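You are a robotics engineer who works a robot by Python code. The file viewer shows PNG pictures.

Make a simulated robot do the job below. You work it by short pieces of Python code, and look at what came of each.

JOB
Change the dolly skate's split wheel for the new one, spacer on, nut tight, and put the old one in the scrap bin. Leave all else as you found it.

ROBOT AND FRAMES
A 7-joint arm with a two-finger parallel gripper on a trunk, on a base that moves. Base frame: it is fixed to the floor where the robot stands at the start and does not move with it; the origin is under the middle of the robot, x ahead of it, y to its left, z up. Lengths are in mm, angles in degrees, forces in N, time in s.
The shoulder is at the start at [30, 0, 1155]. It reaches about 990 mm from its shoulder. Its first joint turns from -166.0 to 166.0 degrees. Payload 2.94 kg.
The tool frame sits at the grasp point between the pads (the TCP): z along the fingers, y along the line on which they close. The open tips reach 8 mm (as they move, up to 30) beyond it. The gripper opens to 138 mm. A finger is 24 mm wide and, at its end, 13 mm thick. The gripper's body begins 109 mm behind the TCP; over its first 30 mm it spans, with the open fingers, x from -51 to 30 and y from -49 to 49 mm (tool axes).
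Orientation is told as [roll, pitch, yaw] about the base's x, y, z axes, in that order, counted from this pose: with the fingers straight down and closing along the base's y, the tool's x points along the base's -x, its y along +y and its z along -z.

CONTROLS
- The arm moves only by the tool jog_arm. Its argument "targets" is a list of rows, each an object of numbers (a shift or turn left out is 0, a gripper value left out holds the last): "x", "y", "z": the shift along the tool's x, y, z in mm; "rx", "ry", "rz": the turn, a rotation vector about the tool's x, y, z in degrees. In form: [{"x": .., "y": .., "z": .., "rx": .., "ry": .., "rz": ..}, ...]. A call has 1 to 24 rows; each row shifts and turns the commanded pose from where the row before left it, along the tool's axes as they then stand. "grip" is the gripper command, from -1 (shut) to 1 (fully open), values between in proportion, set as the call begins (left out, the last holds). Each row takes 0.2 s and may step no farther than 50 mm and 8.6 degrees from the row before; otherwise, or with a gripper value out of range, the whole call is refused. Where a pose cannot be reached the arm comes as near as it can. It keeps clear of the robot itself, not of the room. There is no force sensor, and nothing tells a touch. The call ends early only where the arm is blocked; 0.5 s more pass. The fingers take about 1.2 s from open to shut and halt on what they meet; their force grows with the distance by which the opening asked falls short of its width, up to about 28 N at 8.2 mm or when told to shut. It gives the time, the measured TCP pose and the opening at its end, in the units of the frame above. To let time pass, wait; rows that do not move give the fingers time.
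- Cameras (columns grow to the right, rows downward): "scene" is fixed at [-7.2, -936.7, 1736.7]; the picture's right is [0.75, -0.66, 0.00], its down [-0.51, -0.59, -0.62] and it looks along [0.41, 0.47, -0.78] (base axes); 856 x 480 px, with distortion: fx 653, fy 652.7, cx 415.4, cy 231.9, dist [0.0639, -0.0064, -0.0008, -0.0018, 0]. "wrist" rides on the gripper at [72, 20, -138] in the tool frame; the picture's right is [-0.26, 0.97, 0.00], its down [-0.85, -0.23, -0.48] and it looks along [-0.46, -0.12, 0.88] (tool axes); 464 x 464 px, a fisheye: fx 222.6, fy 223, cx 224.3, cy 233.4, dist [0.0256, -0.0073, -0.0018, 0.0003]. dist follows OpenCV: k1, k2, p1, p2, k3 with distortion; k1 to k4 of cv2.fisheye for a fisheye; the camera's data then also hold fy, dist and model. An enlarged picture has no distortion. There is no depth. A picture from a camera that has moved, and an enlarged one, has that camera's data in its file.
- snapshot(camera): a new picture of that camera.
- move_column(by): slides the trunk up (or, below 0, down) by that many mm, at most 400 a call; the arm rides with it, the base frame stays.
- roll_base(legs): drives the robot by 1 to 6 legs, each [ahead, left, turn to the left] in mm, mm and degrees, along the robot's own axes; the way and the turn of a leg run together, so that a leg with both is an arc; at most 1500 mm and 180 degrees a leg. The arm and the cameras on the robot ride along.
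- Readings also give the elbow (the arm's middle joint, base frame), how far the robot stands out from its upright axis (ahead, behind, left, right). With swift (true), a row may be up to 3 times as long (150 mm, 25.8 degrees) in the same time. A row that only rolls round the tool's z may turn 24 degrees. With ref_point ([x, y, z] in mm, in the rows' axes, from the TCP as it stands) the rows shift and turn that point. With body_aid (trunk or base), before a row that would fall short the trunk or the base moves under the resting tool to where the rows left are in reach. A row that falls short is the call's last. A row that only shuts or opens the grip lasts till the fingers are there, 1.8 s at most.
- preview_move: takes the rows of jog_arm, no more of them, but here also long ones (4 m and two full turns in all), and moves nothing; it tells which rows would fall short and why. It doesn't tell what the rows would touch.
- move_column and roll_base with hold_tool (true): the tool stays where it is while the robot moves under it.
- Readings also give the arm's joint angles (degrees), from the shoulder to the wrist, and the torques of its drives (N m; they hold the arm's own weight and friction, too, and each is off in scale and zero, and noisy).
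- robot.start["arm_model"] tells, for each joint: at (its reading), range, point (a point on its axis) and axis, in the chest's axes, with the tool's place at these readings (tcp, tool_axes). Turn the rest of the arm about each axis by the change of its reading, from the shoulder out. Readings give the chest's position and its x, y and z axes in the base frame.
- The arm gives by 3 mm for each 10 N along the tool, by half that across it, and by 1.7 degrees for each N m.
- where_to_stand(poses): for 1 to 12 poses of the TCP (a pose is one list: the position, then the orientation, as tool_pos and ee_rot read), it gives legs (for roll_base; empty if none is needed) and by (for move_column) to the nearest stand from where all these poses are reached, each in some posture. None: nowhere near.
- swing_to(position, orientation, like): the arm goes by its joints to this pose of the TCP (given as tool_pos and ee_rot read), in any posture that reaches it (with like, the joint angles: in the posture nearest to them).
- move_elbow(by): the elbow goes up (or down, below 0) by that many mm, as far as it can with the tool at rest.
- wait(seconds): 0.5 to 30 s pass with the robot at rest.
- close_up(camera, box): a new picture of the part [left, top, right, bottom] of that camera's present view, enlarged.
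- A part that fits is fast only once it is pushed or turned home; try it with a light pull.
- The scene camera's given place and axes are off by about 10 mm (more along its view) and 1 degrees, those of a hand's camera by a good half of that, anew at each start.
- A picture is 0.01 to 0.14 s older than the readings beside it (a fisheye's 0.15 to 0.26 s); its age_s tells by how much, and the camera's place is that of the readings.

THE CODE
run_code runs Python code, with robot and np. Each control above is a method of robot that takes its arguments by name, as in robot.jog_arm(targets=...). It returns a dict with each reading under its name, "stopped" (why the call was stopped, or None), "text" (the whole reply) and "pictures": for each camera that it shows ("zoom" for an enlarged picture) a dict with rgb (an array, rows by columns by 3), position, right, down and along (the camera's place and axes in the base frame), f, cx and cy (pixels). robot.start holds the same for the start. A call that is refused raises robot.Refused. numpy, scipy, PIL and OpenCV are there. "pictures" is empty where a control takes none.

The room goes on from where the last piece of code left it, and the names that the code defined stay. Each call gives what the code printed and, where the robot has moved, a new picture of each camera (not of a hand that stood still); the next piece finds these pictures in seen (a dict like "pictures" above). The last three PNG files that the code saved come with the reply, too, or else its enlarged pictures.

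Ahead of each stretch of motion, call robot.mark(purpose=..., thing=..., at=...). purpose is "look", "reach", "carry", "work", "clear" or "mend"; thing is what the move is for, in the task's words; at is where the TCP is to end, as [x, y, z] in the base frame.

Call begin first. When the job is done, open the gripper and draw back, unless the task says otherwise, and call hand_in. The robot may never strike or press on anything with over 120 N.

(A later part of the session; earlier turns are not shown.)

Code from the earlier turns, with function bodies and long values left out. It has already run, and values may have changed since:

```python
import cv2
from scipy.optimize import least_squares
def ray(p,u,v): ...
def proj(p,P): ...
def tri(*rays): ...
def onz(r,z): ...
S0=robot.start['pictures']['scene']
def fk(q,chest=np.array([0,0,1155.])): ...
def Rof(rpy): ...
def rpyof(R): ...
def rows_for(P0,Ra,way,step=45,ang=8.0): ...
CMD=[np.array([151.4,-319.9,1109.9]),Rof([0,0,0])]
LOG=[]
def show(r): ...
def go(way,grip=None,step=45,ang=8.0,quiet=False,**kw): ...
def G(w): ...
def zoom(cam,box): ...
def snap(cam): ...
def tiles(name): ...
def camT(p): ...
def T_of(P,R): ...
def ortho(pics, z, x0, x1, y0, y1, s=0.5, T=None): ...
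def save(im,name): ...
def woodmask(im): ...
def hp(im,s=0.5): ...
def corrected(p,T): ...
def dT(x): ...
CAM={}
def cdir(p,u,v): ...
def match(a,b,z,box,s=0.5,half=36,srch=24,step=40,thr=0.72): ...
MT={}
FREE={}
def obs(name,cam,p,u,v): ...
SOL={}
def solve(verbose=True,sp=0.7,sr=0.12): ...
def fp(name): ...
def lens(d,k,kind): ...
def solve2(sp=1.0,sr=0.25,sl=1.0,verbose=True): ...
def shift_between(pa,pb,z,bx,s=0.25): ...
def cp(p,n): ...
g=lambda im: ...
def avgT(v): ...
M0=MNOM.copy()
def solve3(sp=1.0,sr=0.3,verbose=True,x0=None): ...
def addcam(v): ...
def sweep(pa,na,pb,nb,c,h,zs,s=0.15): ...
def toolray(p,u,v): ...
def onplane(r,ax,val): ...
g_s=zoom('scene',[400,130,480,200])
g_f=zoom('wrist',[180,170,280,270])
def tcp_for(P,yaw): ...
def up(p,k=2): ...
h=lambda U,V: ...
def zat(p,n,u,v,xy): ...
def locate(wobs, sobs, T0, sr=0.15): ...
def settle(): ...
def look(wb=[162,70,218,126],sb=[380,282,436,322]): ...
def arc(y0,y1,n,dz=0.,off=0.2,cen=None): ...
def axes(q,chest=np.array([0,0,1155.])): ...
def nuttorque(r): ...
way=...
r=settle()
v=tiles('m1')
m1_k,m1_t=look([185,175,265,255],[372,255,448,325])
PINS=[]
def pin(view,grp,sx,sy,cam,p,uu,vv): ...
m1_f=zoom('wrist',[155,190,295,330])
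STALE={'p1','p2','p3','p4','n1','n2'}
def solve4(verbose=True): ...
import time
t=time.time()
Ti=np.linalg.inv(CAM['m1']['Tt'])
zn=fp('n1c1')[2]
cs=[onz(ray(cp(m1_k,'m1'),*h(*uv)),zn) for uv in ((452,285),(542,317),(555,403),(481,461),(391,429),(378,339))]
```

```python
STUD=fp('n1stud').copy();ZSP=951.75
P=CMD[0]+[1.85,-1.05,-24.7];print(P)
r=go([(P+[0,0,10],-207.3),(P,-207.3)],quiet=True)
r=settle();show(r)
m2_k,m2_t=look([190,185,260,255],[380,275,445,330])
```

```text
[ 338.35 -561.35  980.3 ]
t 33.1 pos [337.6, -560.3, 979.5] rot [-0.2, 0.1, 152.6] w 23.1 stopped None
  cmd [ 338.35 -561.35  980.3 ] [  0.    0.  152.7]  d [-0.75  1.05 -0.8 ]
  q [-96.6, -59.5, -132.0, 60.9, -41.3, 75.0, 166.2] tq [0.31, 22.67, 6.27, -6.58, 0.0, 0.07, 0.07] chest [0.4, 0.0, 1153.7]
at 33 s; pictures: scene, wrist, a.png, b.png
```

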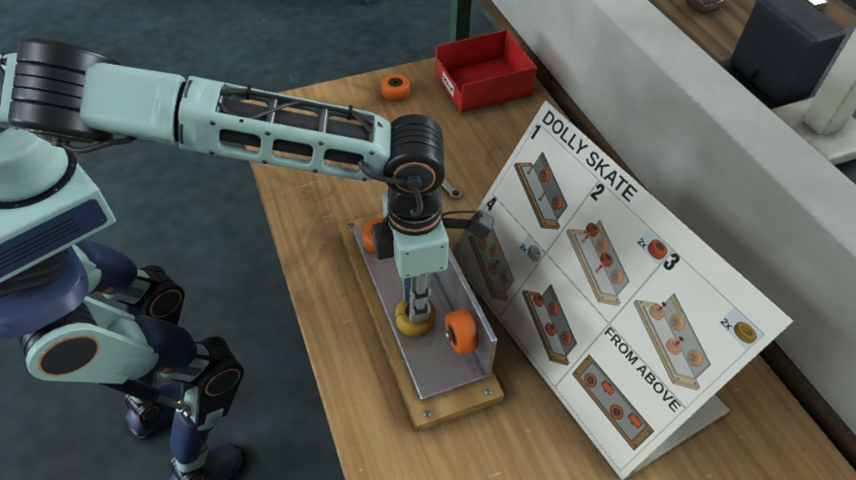

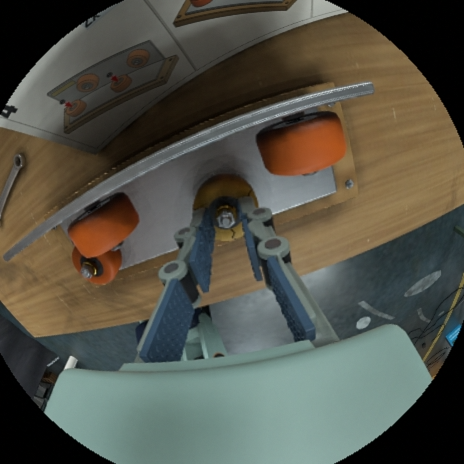

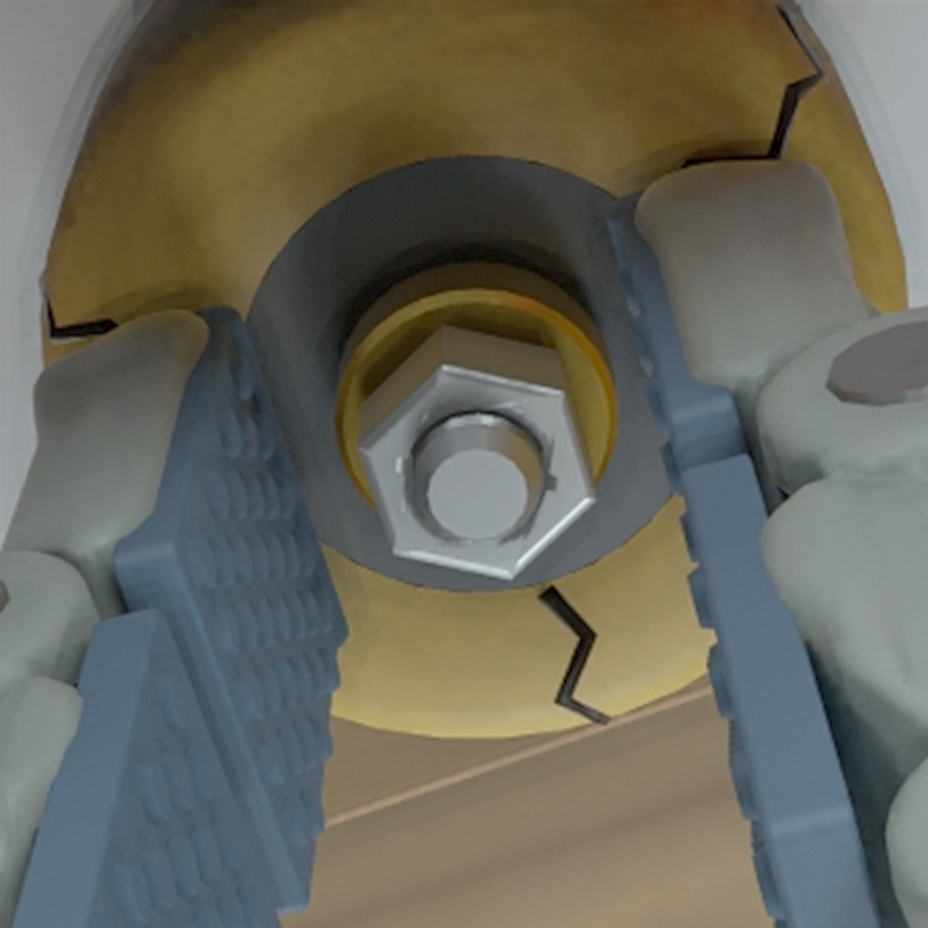

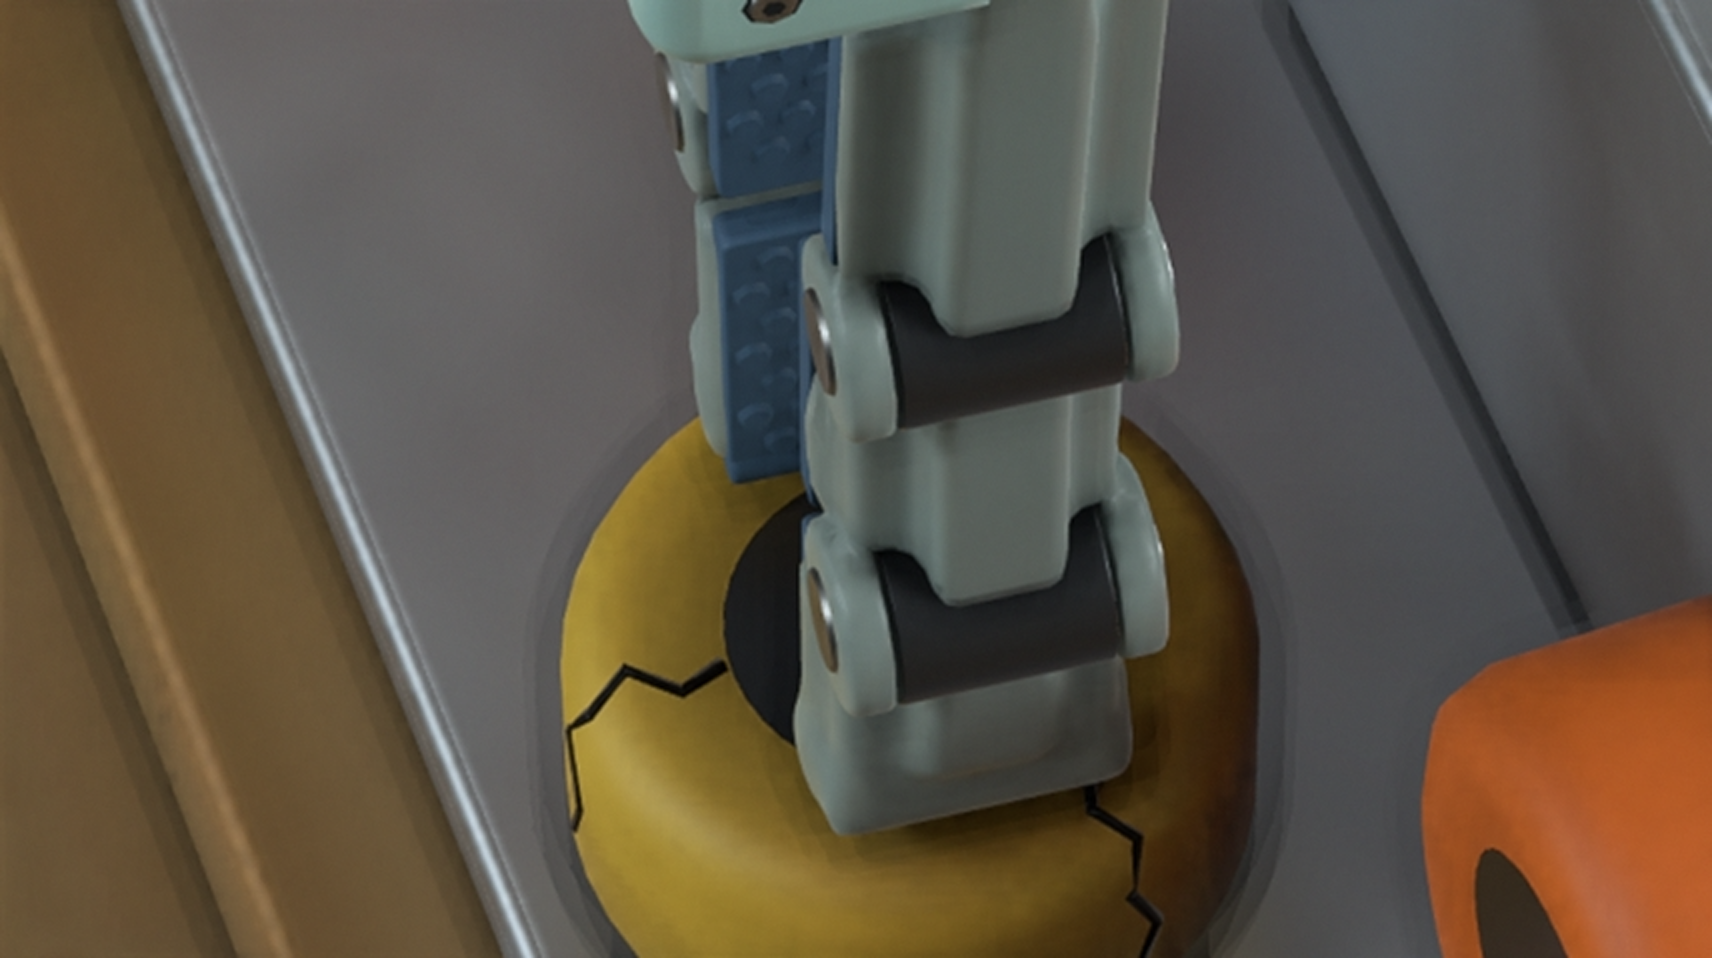

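```python
REFC={}
def where(refs=('start','m1','n3','S'),bx=None,verbose=True):
    w=snap('wrist');zs=[zoom('wrist',[cx-60,cy-60,cx+60,cy+60]) for cy in (80,180,280) for cx in (70,170,270,370)]
    r=LOG[-1]['r'];Tt=avgT(dict(r=r,cmd=CMD))
    CAM['_']=dict(T=Tt@SOL['M'],pics=[w]+zs,kind='x')
    c=Tt[:3,3]
    if bx is None: bx=(c[0]-220,c[0]+240,c[1]-250,c[1]+250)
    ms=[]
    for a in refs: ms+=match(a,'_',SOL['zt'],bx,step=40,half=30)
    CAM.pop('_')
    Pw=np.array([m[4] for m in ms]);D=np.array([m[3] for m in ms])
    def f(x):
        C=Tt@dT(x)@SOL['M'];e=np.cross(Pw-C[:3,3],D@C[:3,:3].T).ravel()/0.2
        return np.r_[e/np.sqrt(np.sqrt(1+e*e/2)),x[:3]/3,x[3:]/0.4]
    s=least_squares(f,np.zeros(6));T=Tt@dT(s.x)
    if verbose: print('where',len(ms),T[:3,3],rpyof(T[:3,:3]),'minus cmd',T[:3,3]-CMD[0],'med',round(np.median(abs(s.fun))*0.2,2))
    return T
def intool(T,P): return (np.linalg.inv(T)@np.r_[P,1])[:3]
T=where();print('stud',intool(T,STUD),'spacer top',intool(T,[STUD[0],STUD[1],ZSP]))
print(onplane(toolray(m2_k,*h(477,494)),2,intool(T,STUD)[2]))
print('tipF',tri((( T@SOL['M'])[:3,3],(T@SOL['M'])[:3,:3]@cdir(m2_k,*h(346,632))),ray(cp(m2_t,'S'),*h(734,484))))
save(g(up(m2_k,1)),'a.png')
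```

```text
where 92 [ 337.27 -559.72  979.47] [ -0.28   0.08 152.55] minus cmd [-1.08  1.63 -0.83] med 0.08
stud [ 0.27  0.36 17.56] spacer top [ 0.25  0.41 27.72]
[ 0.03  0.1  17.56]
tipF (array([ 332.4 , -543.65,  951.89]), [0.13, 0.13])
at 33 s; pictures: a.png
```

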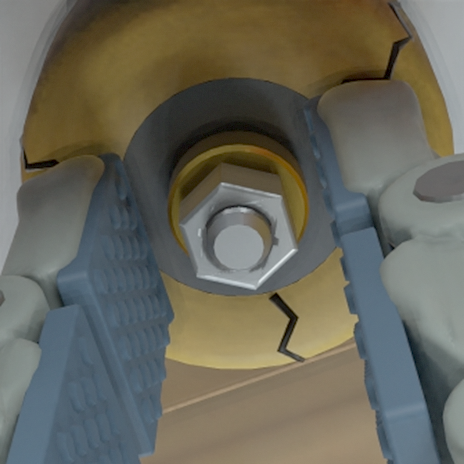

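```python
YAW=[-207.3]
def roll(deg,grip=None,dz=0.,pre=0):
    n=int(np.ceil(abs(deg)/(23.9 if dz==0 else 25.5)))
    rows=[dict(rz=-deg/n) if dz==0 else dict(rz=-deg/n,z=-dz/n) for _ in range(n)]
    rows=[dict(z=0.)]*pre+rows
    kw={} if grip is None else dict(grip=float(grip))
    if dz!=0: kw['swift']=True
    r=robot.jog_arm(targets=rows,**kw)
    YAW[0]+=deg;CMD[1]=Rof([0,0,YAW[0]]);CMD[0]=CMD[0]+[0,0,dz]
    LOG.append(dict(cmd=(CMD[0].copy(),CMD[1].copy()),r={k:v for k,v in r.items() if k!='pictures'}))
    if r['stopped']: print('STOPPED',r['text'])
    return r
def fingers(w,dz=0.):
    r=robot.jog_arm(targets=[dict(z=-dz)] if dz==0 else [dict(z=-dz),dict(z=0.)],grip=float(G(w)))
    CMD[0]=CMD[0]+CMD[1]@np.array([0,0,-dz])
    LOG.append(dict(cmd=(CMD[0].copy(),CMD[1].copy()),r={k:v for k,v in r.items() if k!='pictures'}))
    if r['stopped']: print('STOPPED',r['text'])
    return r
def brief(r,tag=''): print(tag,'t',r['time_s'],'d',np.array(r['tool_pos'])-CMD[0],'rot',r['ee_rot'],'w',r['grip_width'],'q7',r['joint angles'][6],'tq',r['joint torques'])
robot.mark(purpose="work",thing="nut",at=[float(x) for x in CMD[0]])
r=fingers(6,dz=1.0);brief(r,'closed')
a0=zoom('wrist',[200,190,250,240])
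if 11.5<r['grip_width']<15:
    r=roll(300);brief(r,'turned')
    a1=zoom('wrist',[200,190,250,240])
    save(g(np.hstack([up(a0),up(a1)])),'a.png')
    b=zoom('scene',[380,275,445,330]);save(b['rgb'],'b.png')
```

```text
closed t 33.5 d [-0.45 -0.25  0.2 ] rot [-0.3, 0.1, 152.6] w 13.3 q7 166.1 tq [0.32, 22.65, 6.63, -6.3, 0.07, -0.08, 0.12]
turned t 36.5 d [-0.45  0.45  1.  ] rot [0.1, 0.1, 92.9] w 13.3 q7 -124.8 tq [0.14, 21.8, 9.4, -3.36, -0.24, -1.09, 0.06]
at 37 s; pictures: scene, wrist, a.png, b.png
```

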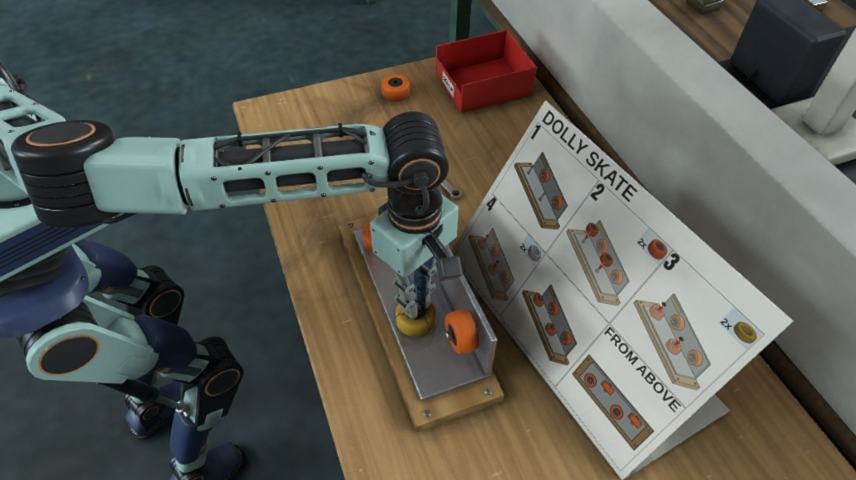

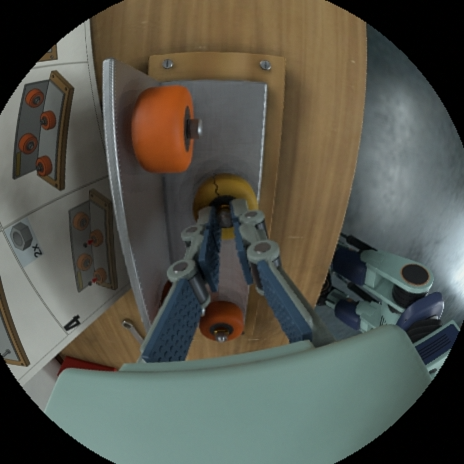

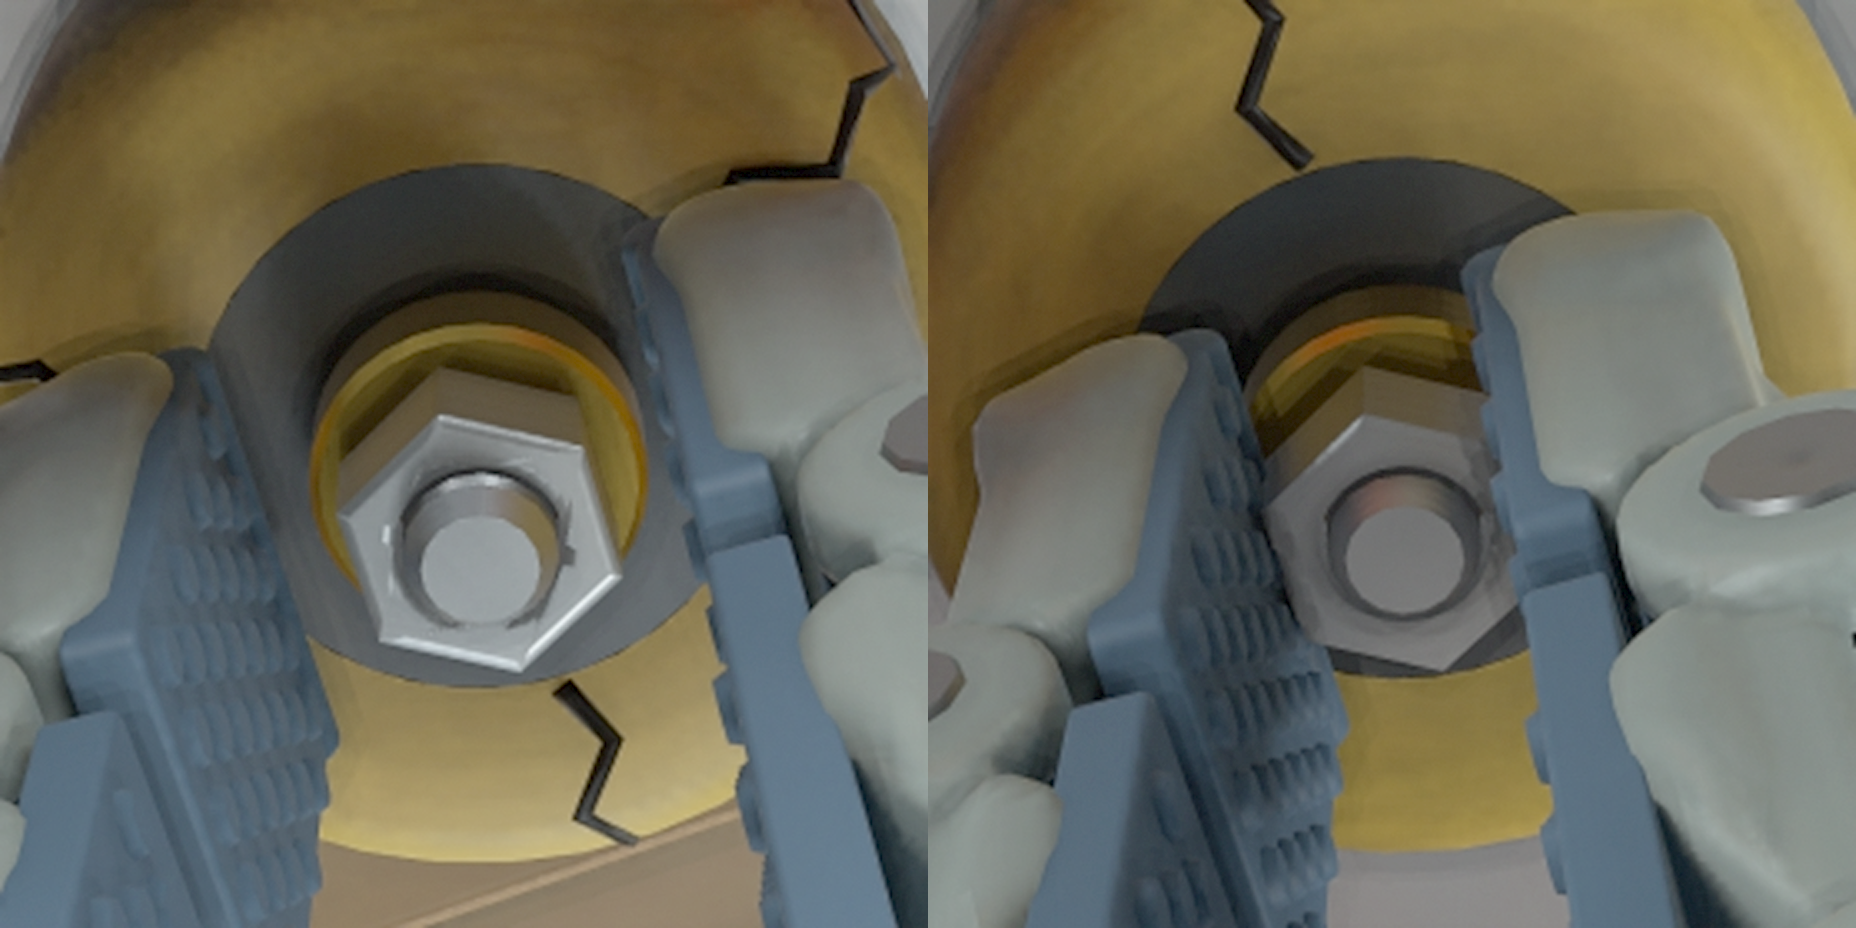

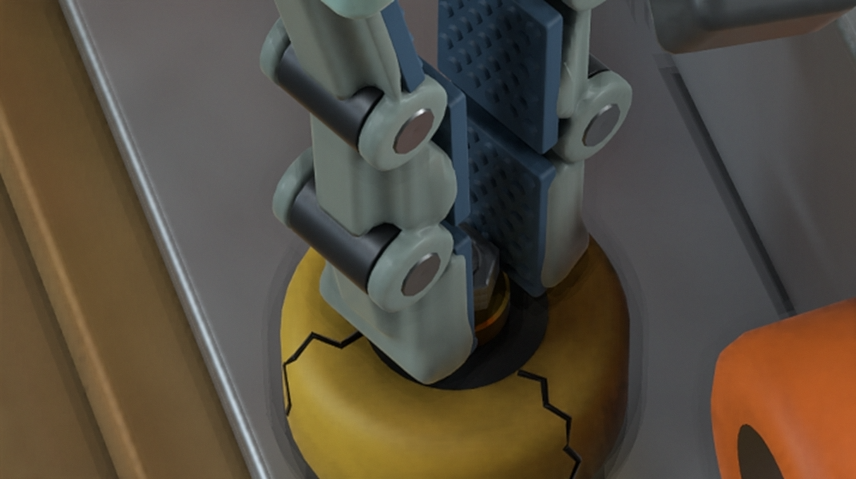

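```python
ims=[];NST=1
def stroke(sign,dz,pre_dz=0.):
    r=fingers(22,dz=pre_dz)
    r=roll(-300*sign)
    r=fingers(6)
    if not 12<r['grip_width']<14.6: brief(r,'BAD GRIP');return None
    r=roll(300*sign,dz=dz);brief(r,'turned');return r
for k in range(4):
    r=stroke(1,1.04,pre_dz=1.04 if k==0 else 0.)
    if r is None or r['stopped']: break
    NST+=1;ims.append(zoom('wrist',[205,195,245,235]))
save(g(np.hstack([i['rgb'] for i in ims])),'a.png')
b=zoom('scene',[388,285,440,325]);save(g(up(b)),'b.png');print(NST,CMD[0])
```

```text
turned t 44.0 d [-1.45  0.55 -0.38] rot [0.4, 0.0, 92.7] w 13.4 q7 -125.0 tq [-0.54, 22.66, 9.46, -2.65, 0.25, -0.75, 0.12]
turned t 51.4 d [ 0.35  1.05 -0.12] rot [0.1, 0.1, 93.0] w 13.2 q7 -124.9 tq [0.94, 23.22, 9.28, -4.26, -0.82, -0.83, 0.08]
turned t 58.6 d [-1.05 -0.35 -1.96] rot [-0.1, 0.2, 92.8] w 13.1 q7 -124.9 tq [-0.91, 22.96, 10.28, -2.76, 0.54, -0.15, 0.12]
turned t 65.6 d [-1.05 -0.45 -1.3 ] rot [0.2, 0.0, 92.7] w 13.2 q7 -125.0 tq [0.12, 23.03, 9.53, -4.32, -0.44, -0.85, 0.06]
5 [ 338.35 -561.35  986.5 ]
at 66 s; pictures: scene, wrist, a.png, b.png
```

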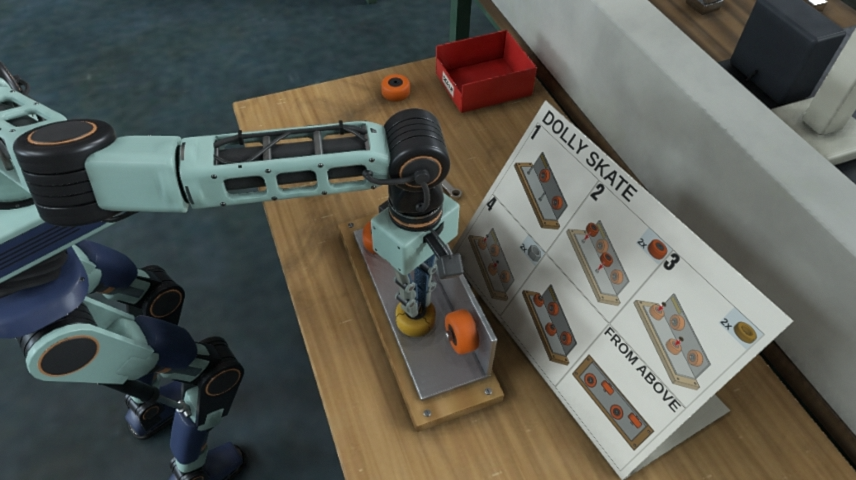

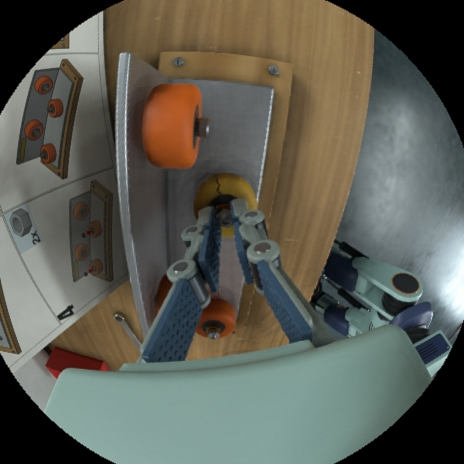

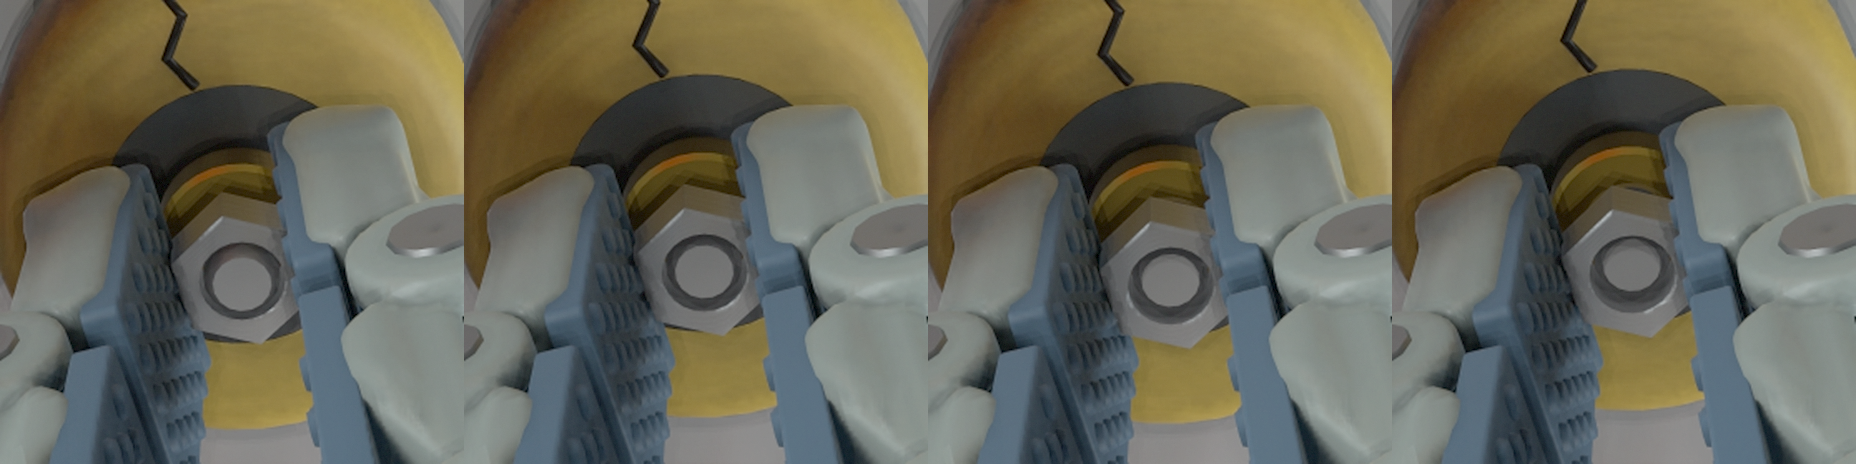

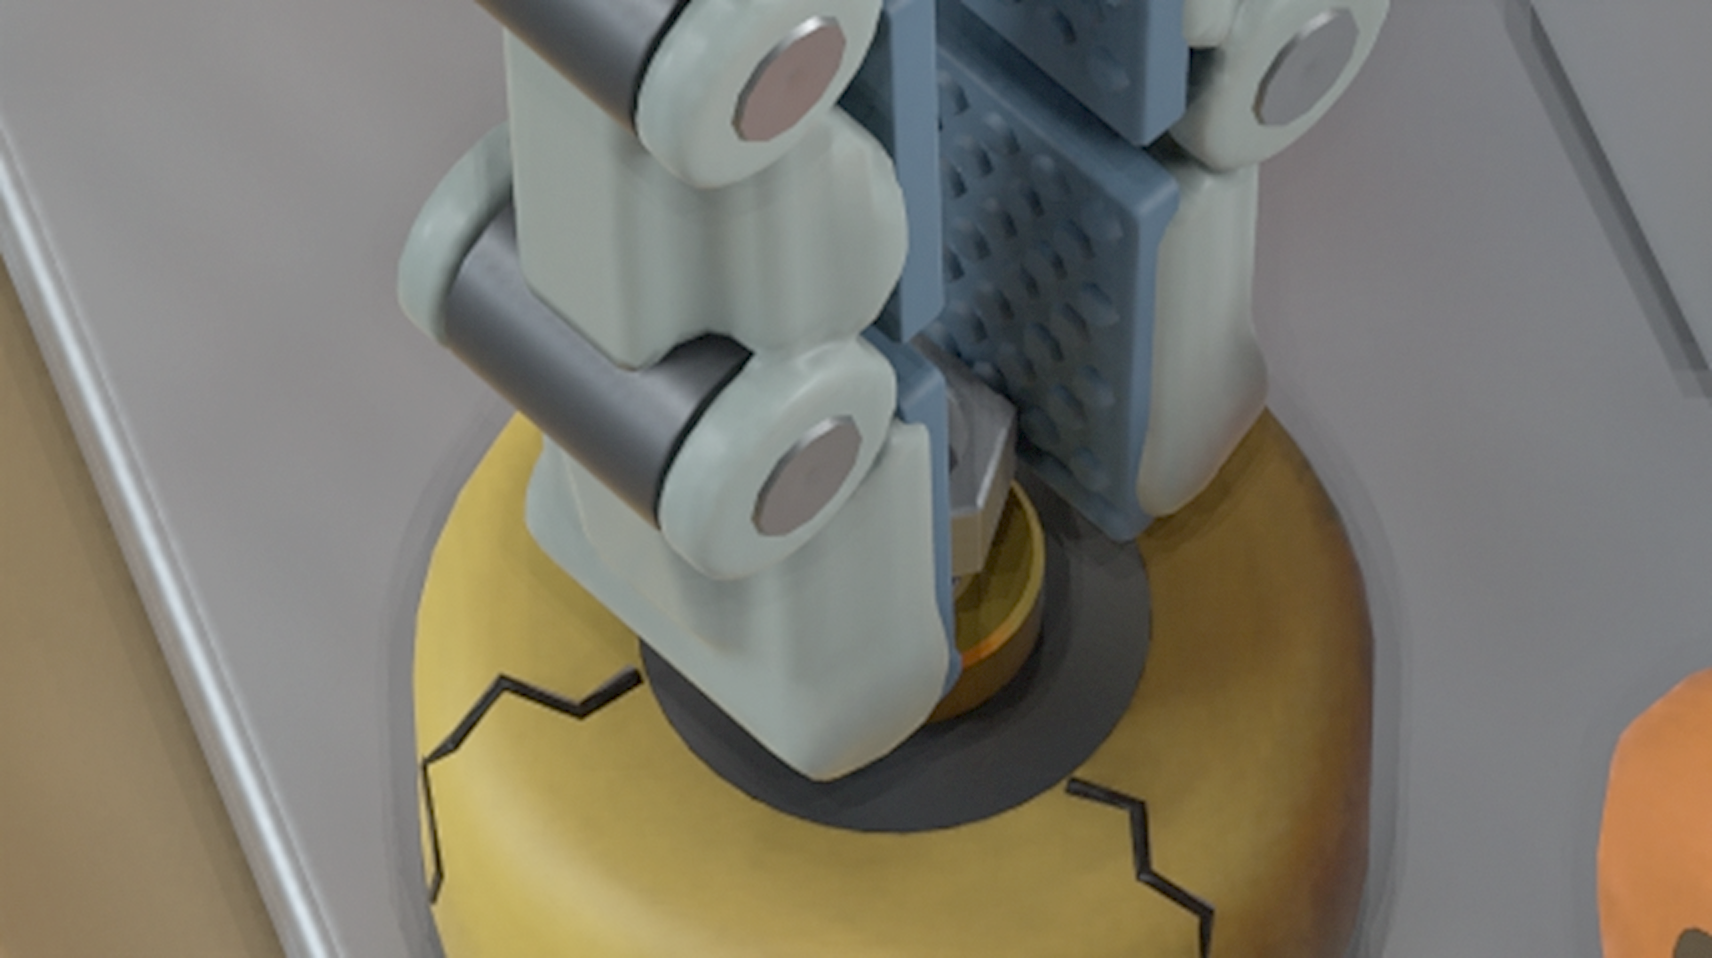

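```python
cxy=STUD[:2]+7.5*np.array([np.cos(np.radians(272.7)),np.sin(np.radians(272.7))])
print('top',zat(b,'S',*h(975,515),cxy),'bottom',zat(b,'S',*h(977,572),cxy),'orig',958.25,ZSP,'stud top',STUD[2])
def nutdepth(p,bore,stud,znut=21.):
    A=onplane(toolray(p,*bore),2,znut);o,d=toolray(p,*stud);t=((A[:2]-o[:2])@d[:2])/(d[:2]@d[:2]);return (o+t*d)[2]-znut
save(g(up(ims[-1])),'a.png')
```

```text
top 963.8260433178946 bottom 957.7460452007734 orig 958.25 951.75 stud top 961.9140496202326
at 66 s; pictures: a.png
```

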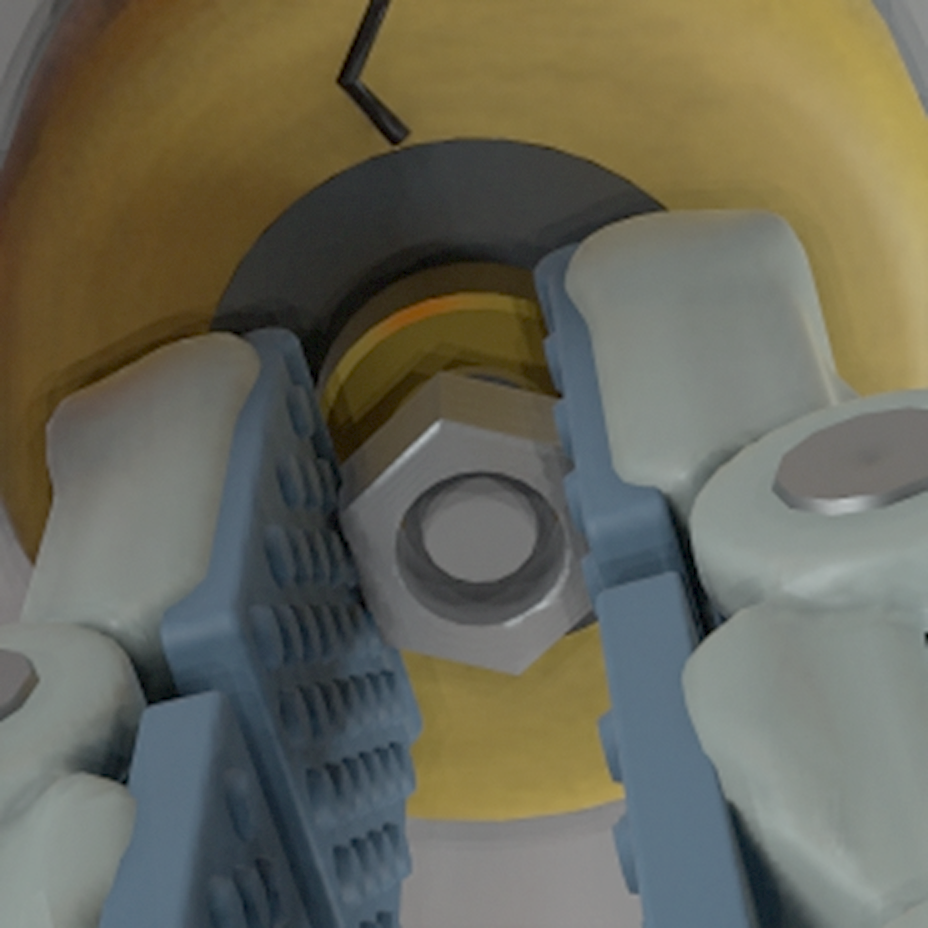

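```python
def stroke2(back_dz,fwd_dz):
    r=fingers(22)
    r=roll(-300,dz=back_dz)
    r=fingers(6)
    if not 12<r['grip_width']<14.6: brief(r,'BAD GRIP');return None
    r=roll(300,dz=fwd_dz);brief(r,'turned');return r
def peek():
    a=zoom('wrist',[205,195,245,235]);b=zoom('scene',[388,285,440,325])
    save(g(np.hstack([up(a),up(b)[:928,400:1400]])),'a.png');return a,b
r=stroke2(-0.5,1.04+2.5);NST+=1
a,b=peek();print(CMD[0])
```

```text
turned t 72.5 d [-0.05  0.85  0.46] rot [0.0, 0.1, 92.6] w 13.1 q7 -124.9 tq [0.2, 22.38, 8.94, -2.9, 0.06, 0.06, 0.13]
[ 338.35 -561.35  989.54]
at 72 s; pictures: scene, wrist, a.png
```

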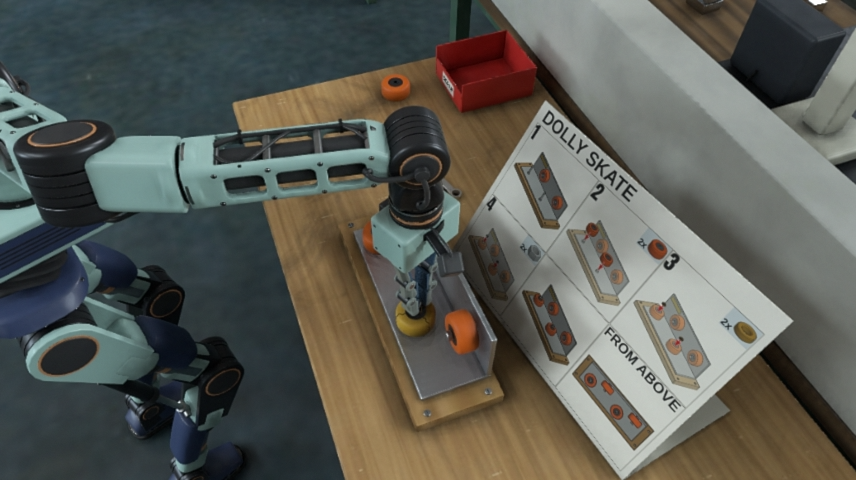

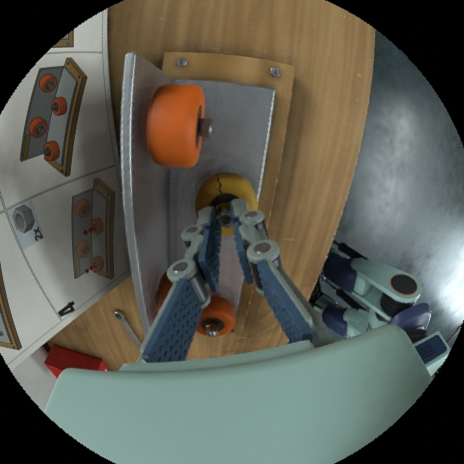

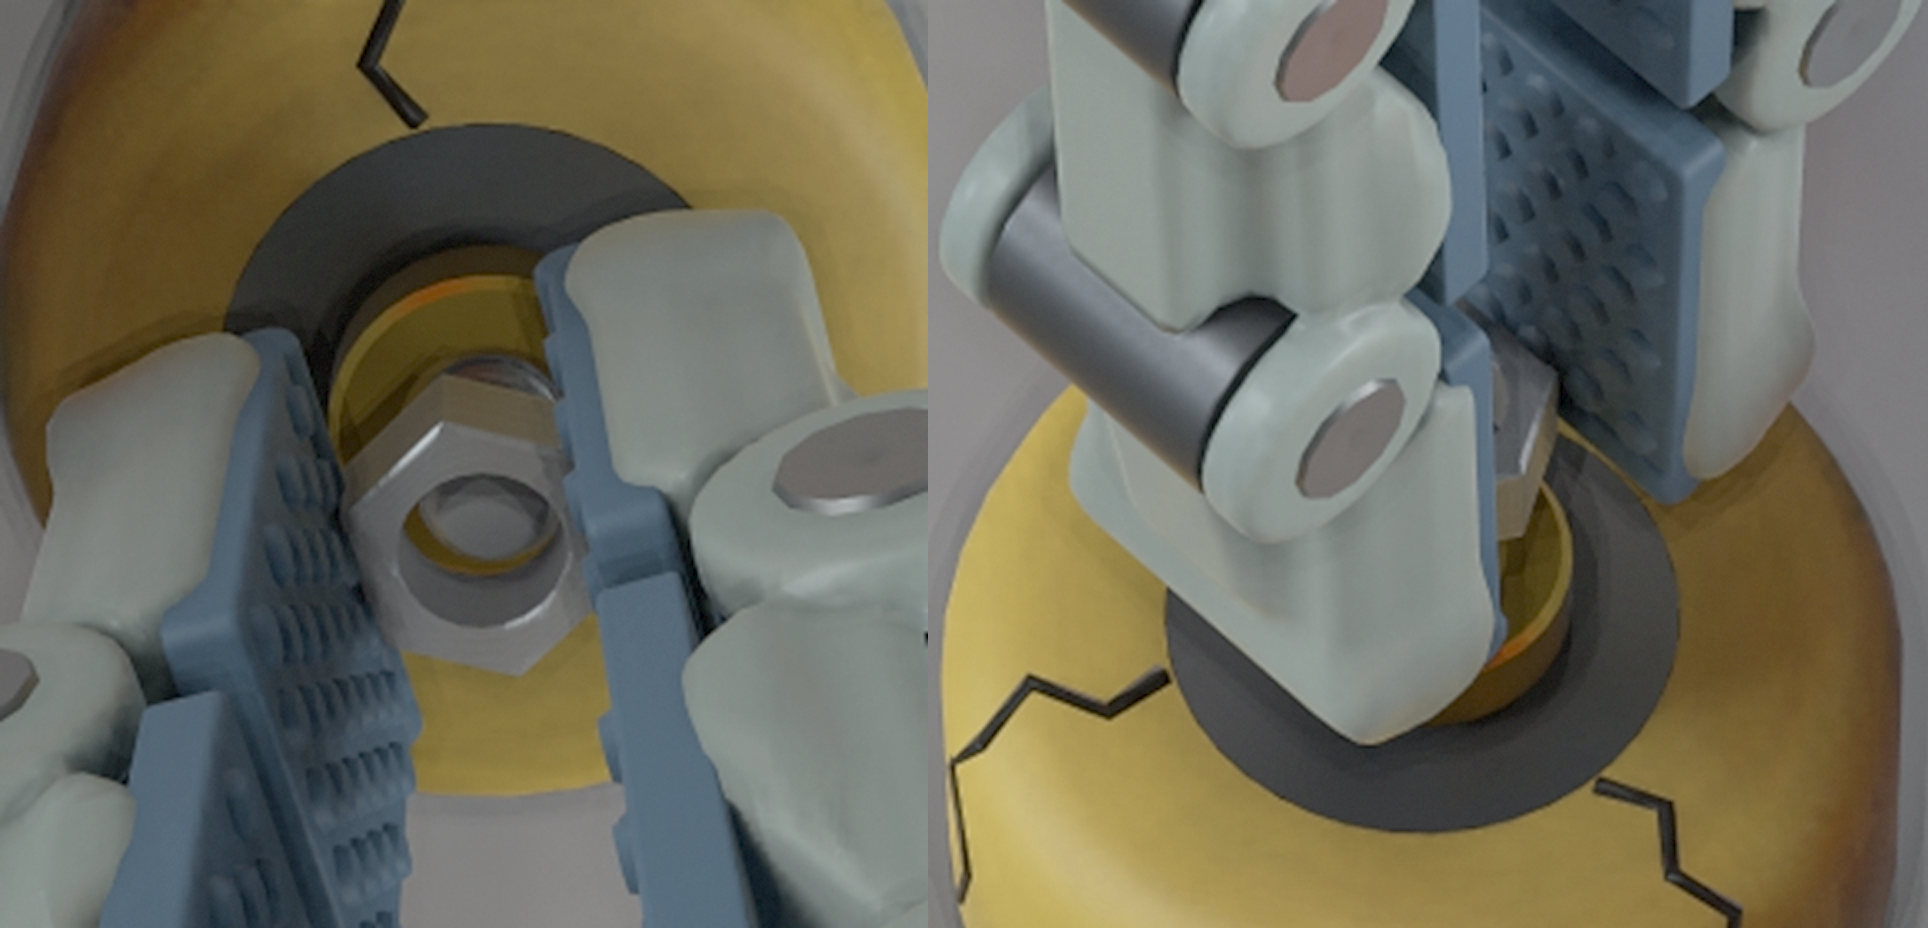

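```python
T=where()
C=T@SOL['M']
Pn,e=tri((C[:3,3],C[:3,:3]@cdir(a,*h(441,423))),ray(cp(b,'S'),*h(992,475)));print(Pn,e,intool(T,Pn))
Pn,e=tri((C[:3,3],C[:3,:3]@cdir(a,*h(443,376))),ray(cp(b,'S'),*h(994,537)));print(Pn,e,intool(T,Pn))
A=ortho([cp(p,'n3') for p in CAM['n3']['pics']],SOL['zt'],170,470,-720,-330,s=0.5)
B=ortho([cp(p,'m1') for p in CAM['m1']['pics']],SOL['zt'],170,470,-720,-330,s=0.5)
im=np.hstack([A,B]).copy()
for P in ((249,-555),(266,-508)):
    for o in (0,780): cv2.circle(im,(int((-330-P[1])*2)+o,int((470-P[0])*2)),16,(255,0,0),2)
save(im,'a.png')
```

```text
where 60 [ 337.7  -560.46  989.41] [-0.12  0.16 90.78] minus cmd [-0.65  0.89 -0.13] med 0.12
[ 337.75 -567.99  968.83] [0.25, 0.25] [ 7.47  0.09 20.6 ]
[ 337.71 -568.05  962.52] [0.38, 0.38] [ 7.51  0.15 26.91]
at 72 s; pictures: a.png
```

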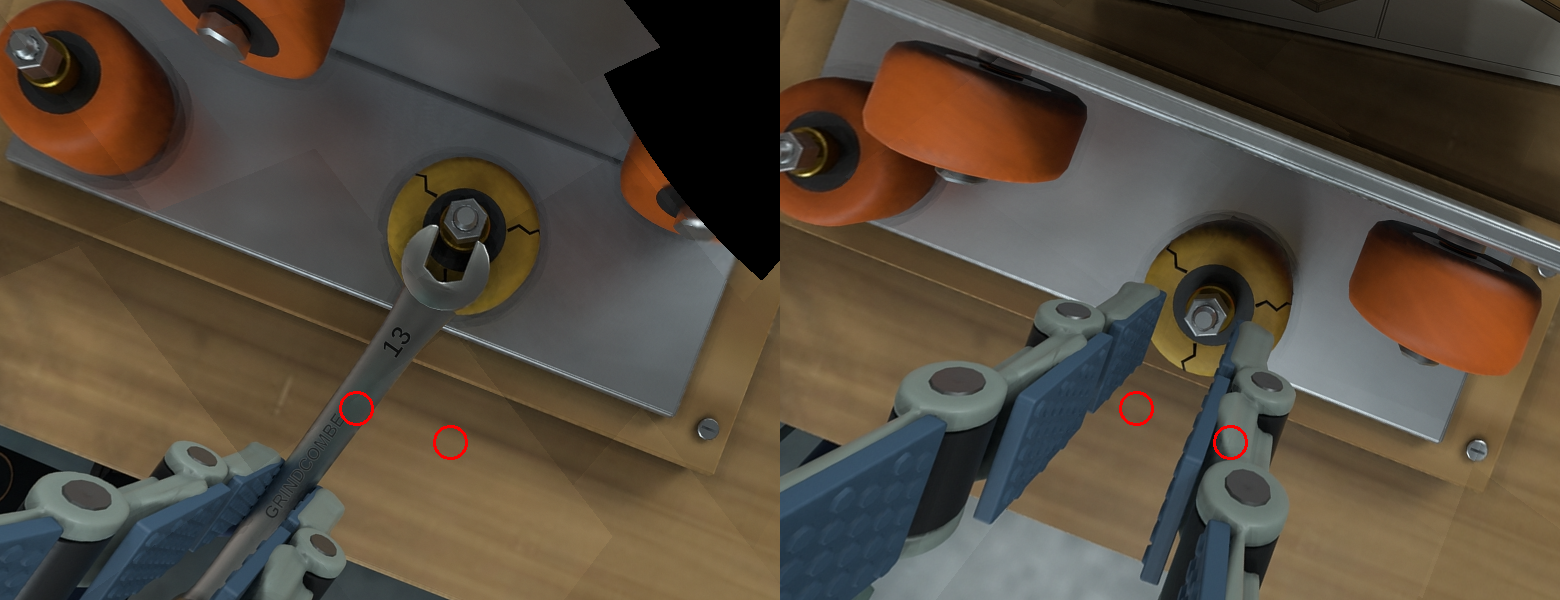

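```python
NUTPARK=np.array([247.,-556.,908.])
robot.mark(purpose="carry",thing="nut",at=[247,-556,908])
way=[(CMD[0]+[0,0,14],92.7),([310,-560,1008],78),([270,-557,995],58),([249,-556,955],40),([247,-556,925],32.7),([247,-556,912],32.7)]
r=go(way,quiet=True);YAW[0]=32.7
r=settle();show(r)
T=where();print(T[2,3]-SOL['zt'])
c=proj(cp(S0,'S'),[247,-556,886])[0]
a,b=look([200,190,250,240],[c[0]-30,c[1]-25,c[0]+30,c[1]+20])
```

```text
t 75.7 pos [245.9, -555.1, 912.9] rot [0.0, 0.0, 32.9] w 13.1 stopped None
  cmd [ 247. -556.  912.] [ 0.   0.  32.7]  d [-1.1  0.9  0.9]
  q [-76.0, -70.9, -110.8, 77.4, -66.1, 75.3, -66.0] tq [0.31, 20.63, 9.36, -3.95, -0.02, 0.11, 0.07] chest [-0.1, 0.3, 1154.6]
where 110 [ 246.94 -554.62  913.13] [ 0.02  0.05 32.83] minus cmd [-0.06  1.38  1.13] med 0.07
32.916281143894025
at 76 s; pictures: scene, wrist, a.png, b.png
```

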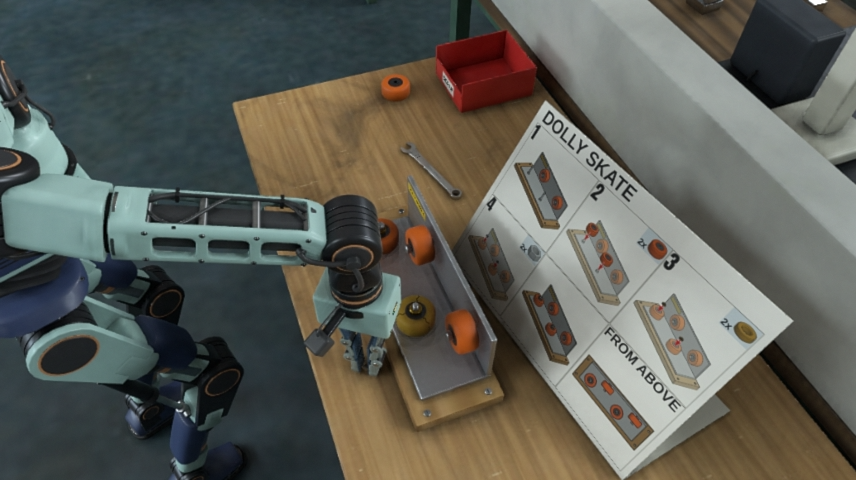

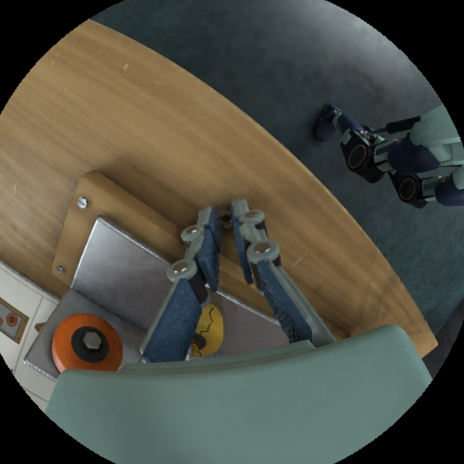

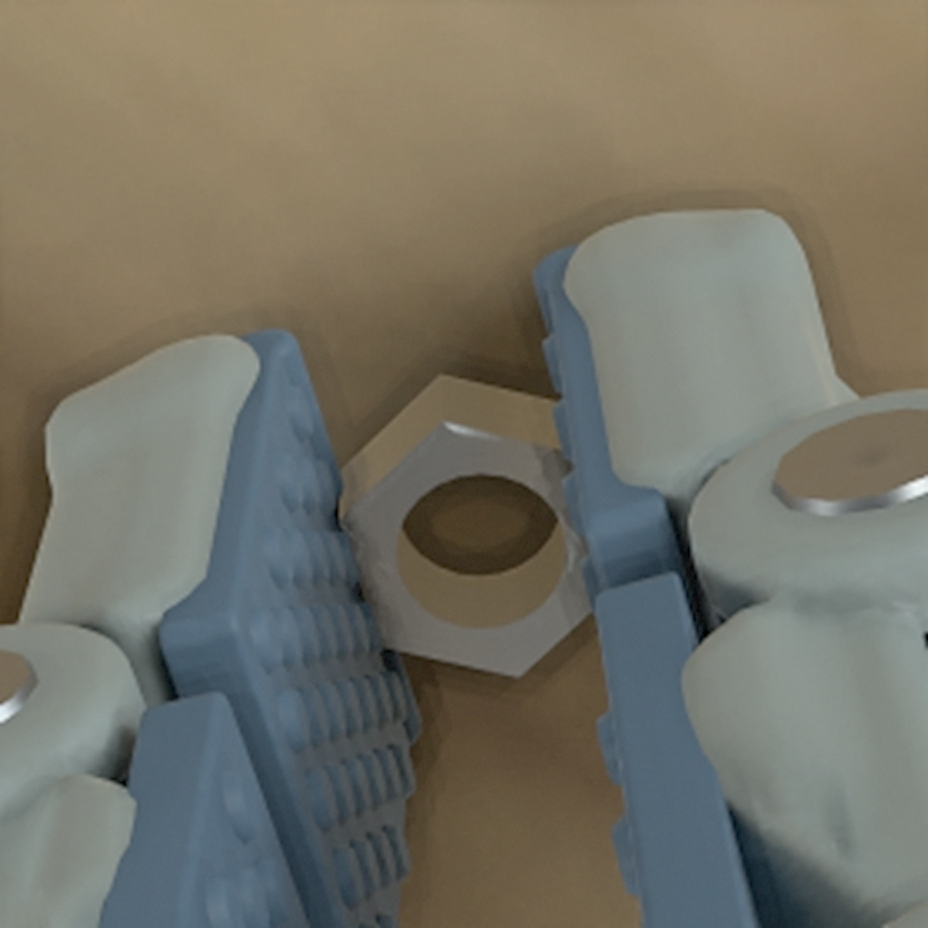

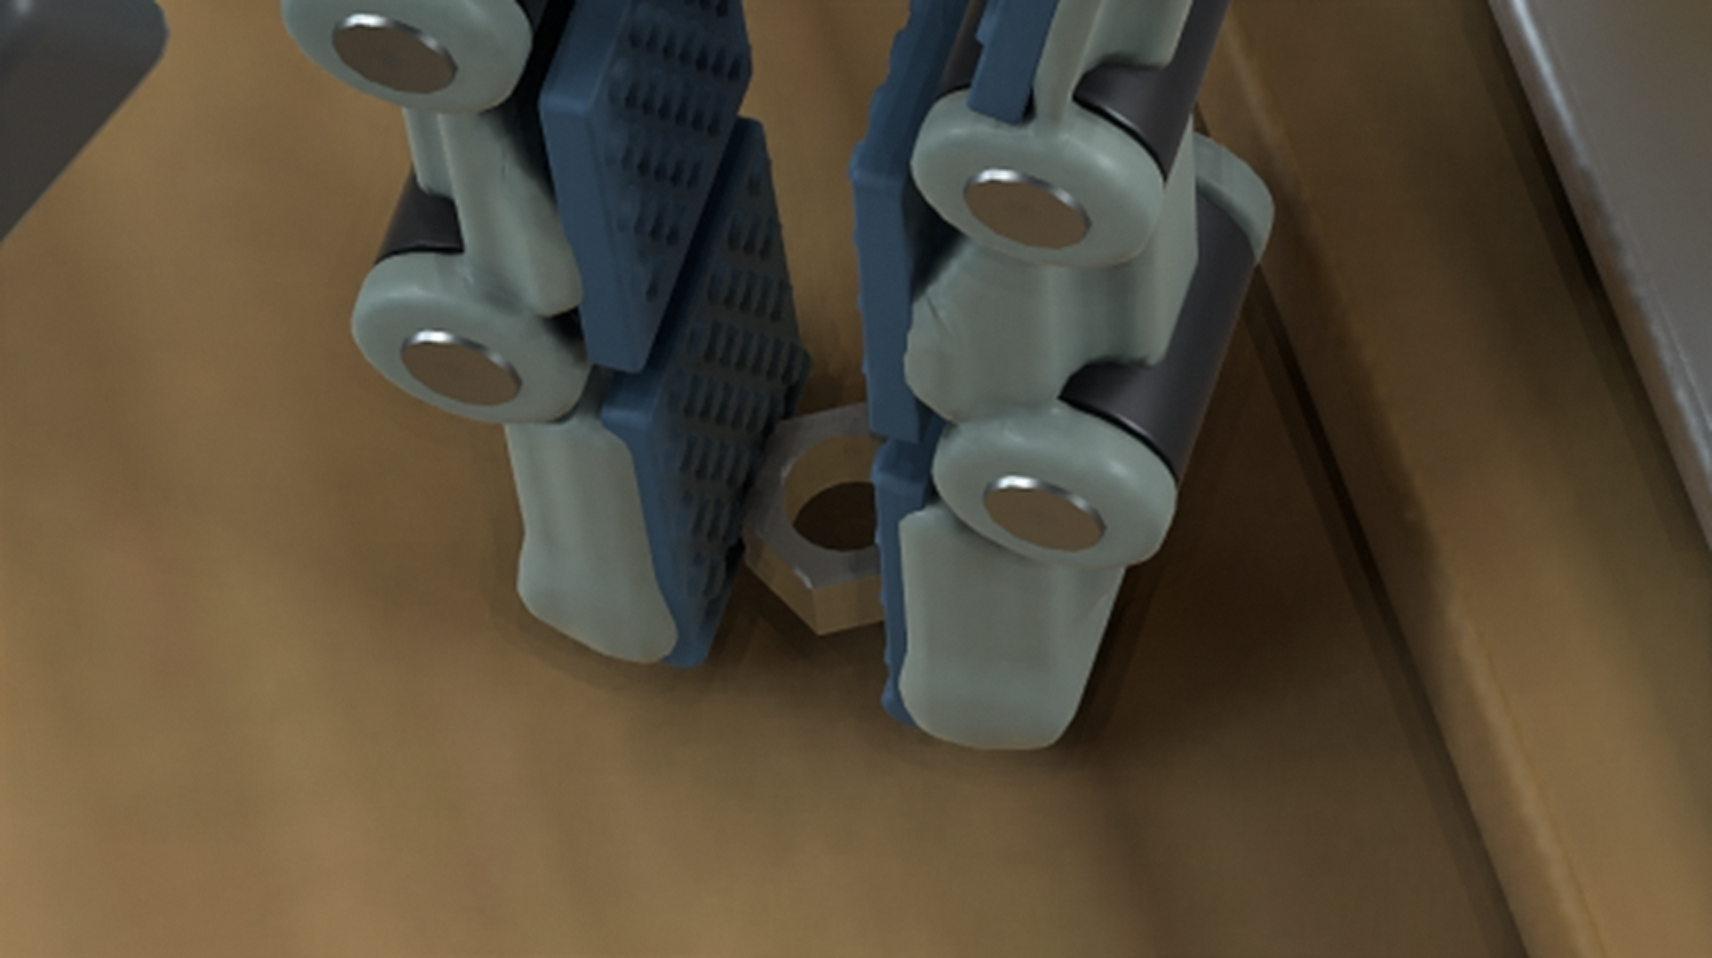

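```python
C=T@SOL['M']
for wv,sv in (((441,423),(814,588)),((443,376),(821,634))):
    Pn,e=tri((C[:3,3],C[:3,:3]@cdir(a,*h(*wv))),ray(cp(b,'S'),*h(*sv)));print(Pn,e,intool(T,Pn))
gap=Pn[2]-SOL['zt'];print('gap',gap)
gap=float(np.clip(gap,3.5,5.8))
r=go([(CMD[0]+[0,0,-gap+1.5],32.7),(CMD[0]+[0,0,-gap+0.2],32.7)])
NUT_PUT=(CMD[0].copy(),32.7)
robot.mark(purpose="clear",thing="nut",at=[247,-556,940])
r=fingers(26,dz=1.0);brief(r)
sp=zoom('scene',[388,290,440,328]);save(g(up(sp)),'a.png')
b=zoom('scene',[c[0]-30,c[1]-25,c[0]+30,c[1]+20]);save(b['rgb'],'b.png')
```

```text
[ 241.63 -558.15  890.25] [0.06, 0.06] [ 6.35 -0.1  22.88]
[ 241.85 -557.96  883.28] [0.08, 0.08] [ 6.06 -0.06 29.86]
gap 3.06353669730629
t 76.4 pos [245.4, -554.6, 909.4] rot [-0.1, 0.0, 32.4] w 13.1 stopped None
  cmd [ 247.  -556.   908.7] [ 0.   0.  32.7]  d [-1.6  1.4  0.7]
  q [-76.2, -71.1, -111.1, 77.4, -66.3, 74.9, -65.5] tq [0.63, 20.78, 9.34, -3.54, -0.06, -0.01, 0.12] chest [-0.1, 0.3, 1154.6]
 t 77.1 d [-1.   1.1  0.5] rot [0.0, 0.1, 32.3] w 25.8 q7 -65.5 tq [0.28, 20.81, 9.31, -3.81, -0.02, 0.1, 0.08]
at 77 s; pictures: scene, wrist, a.png, b.png
```

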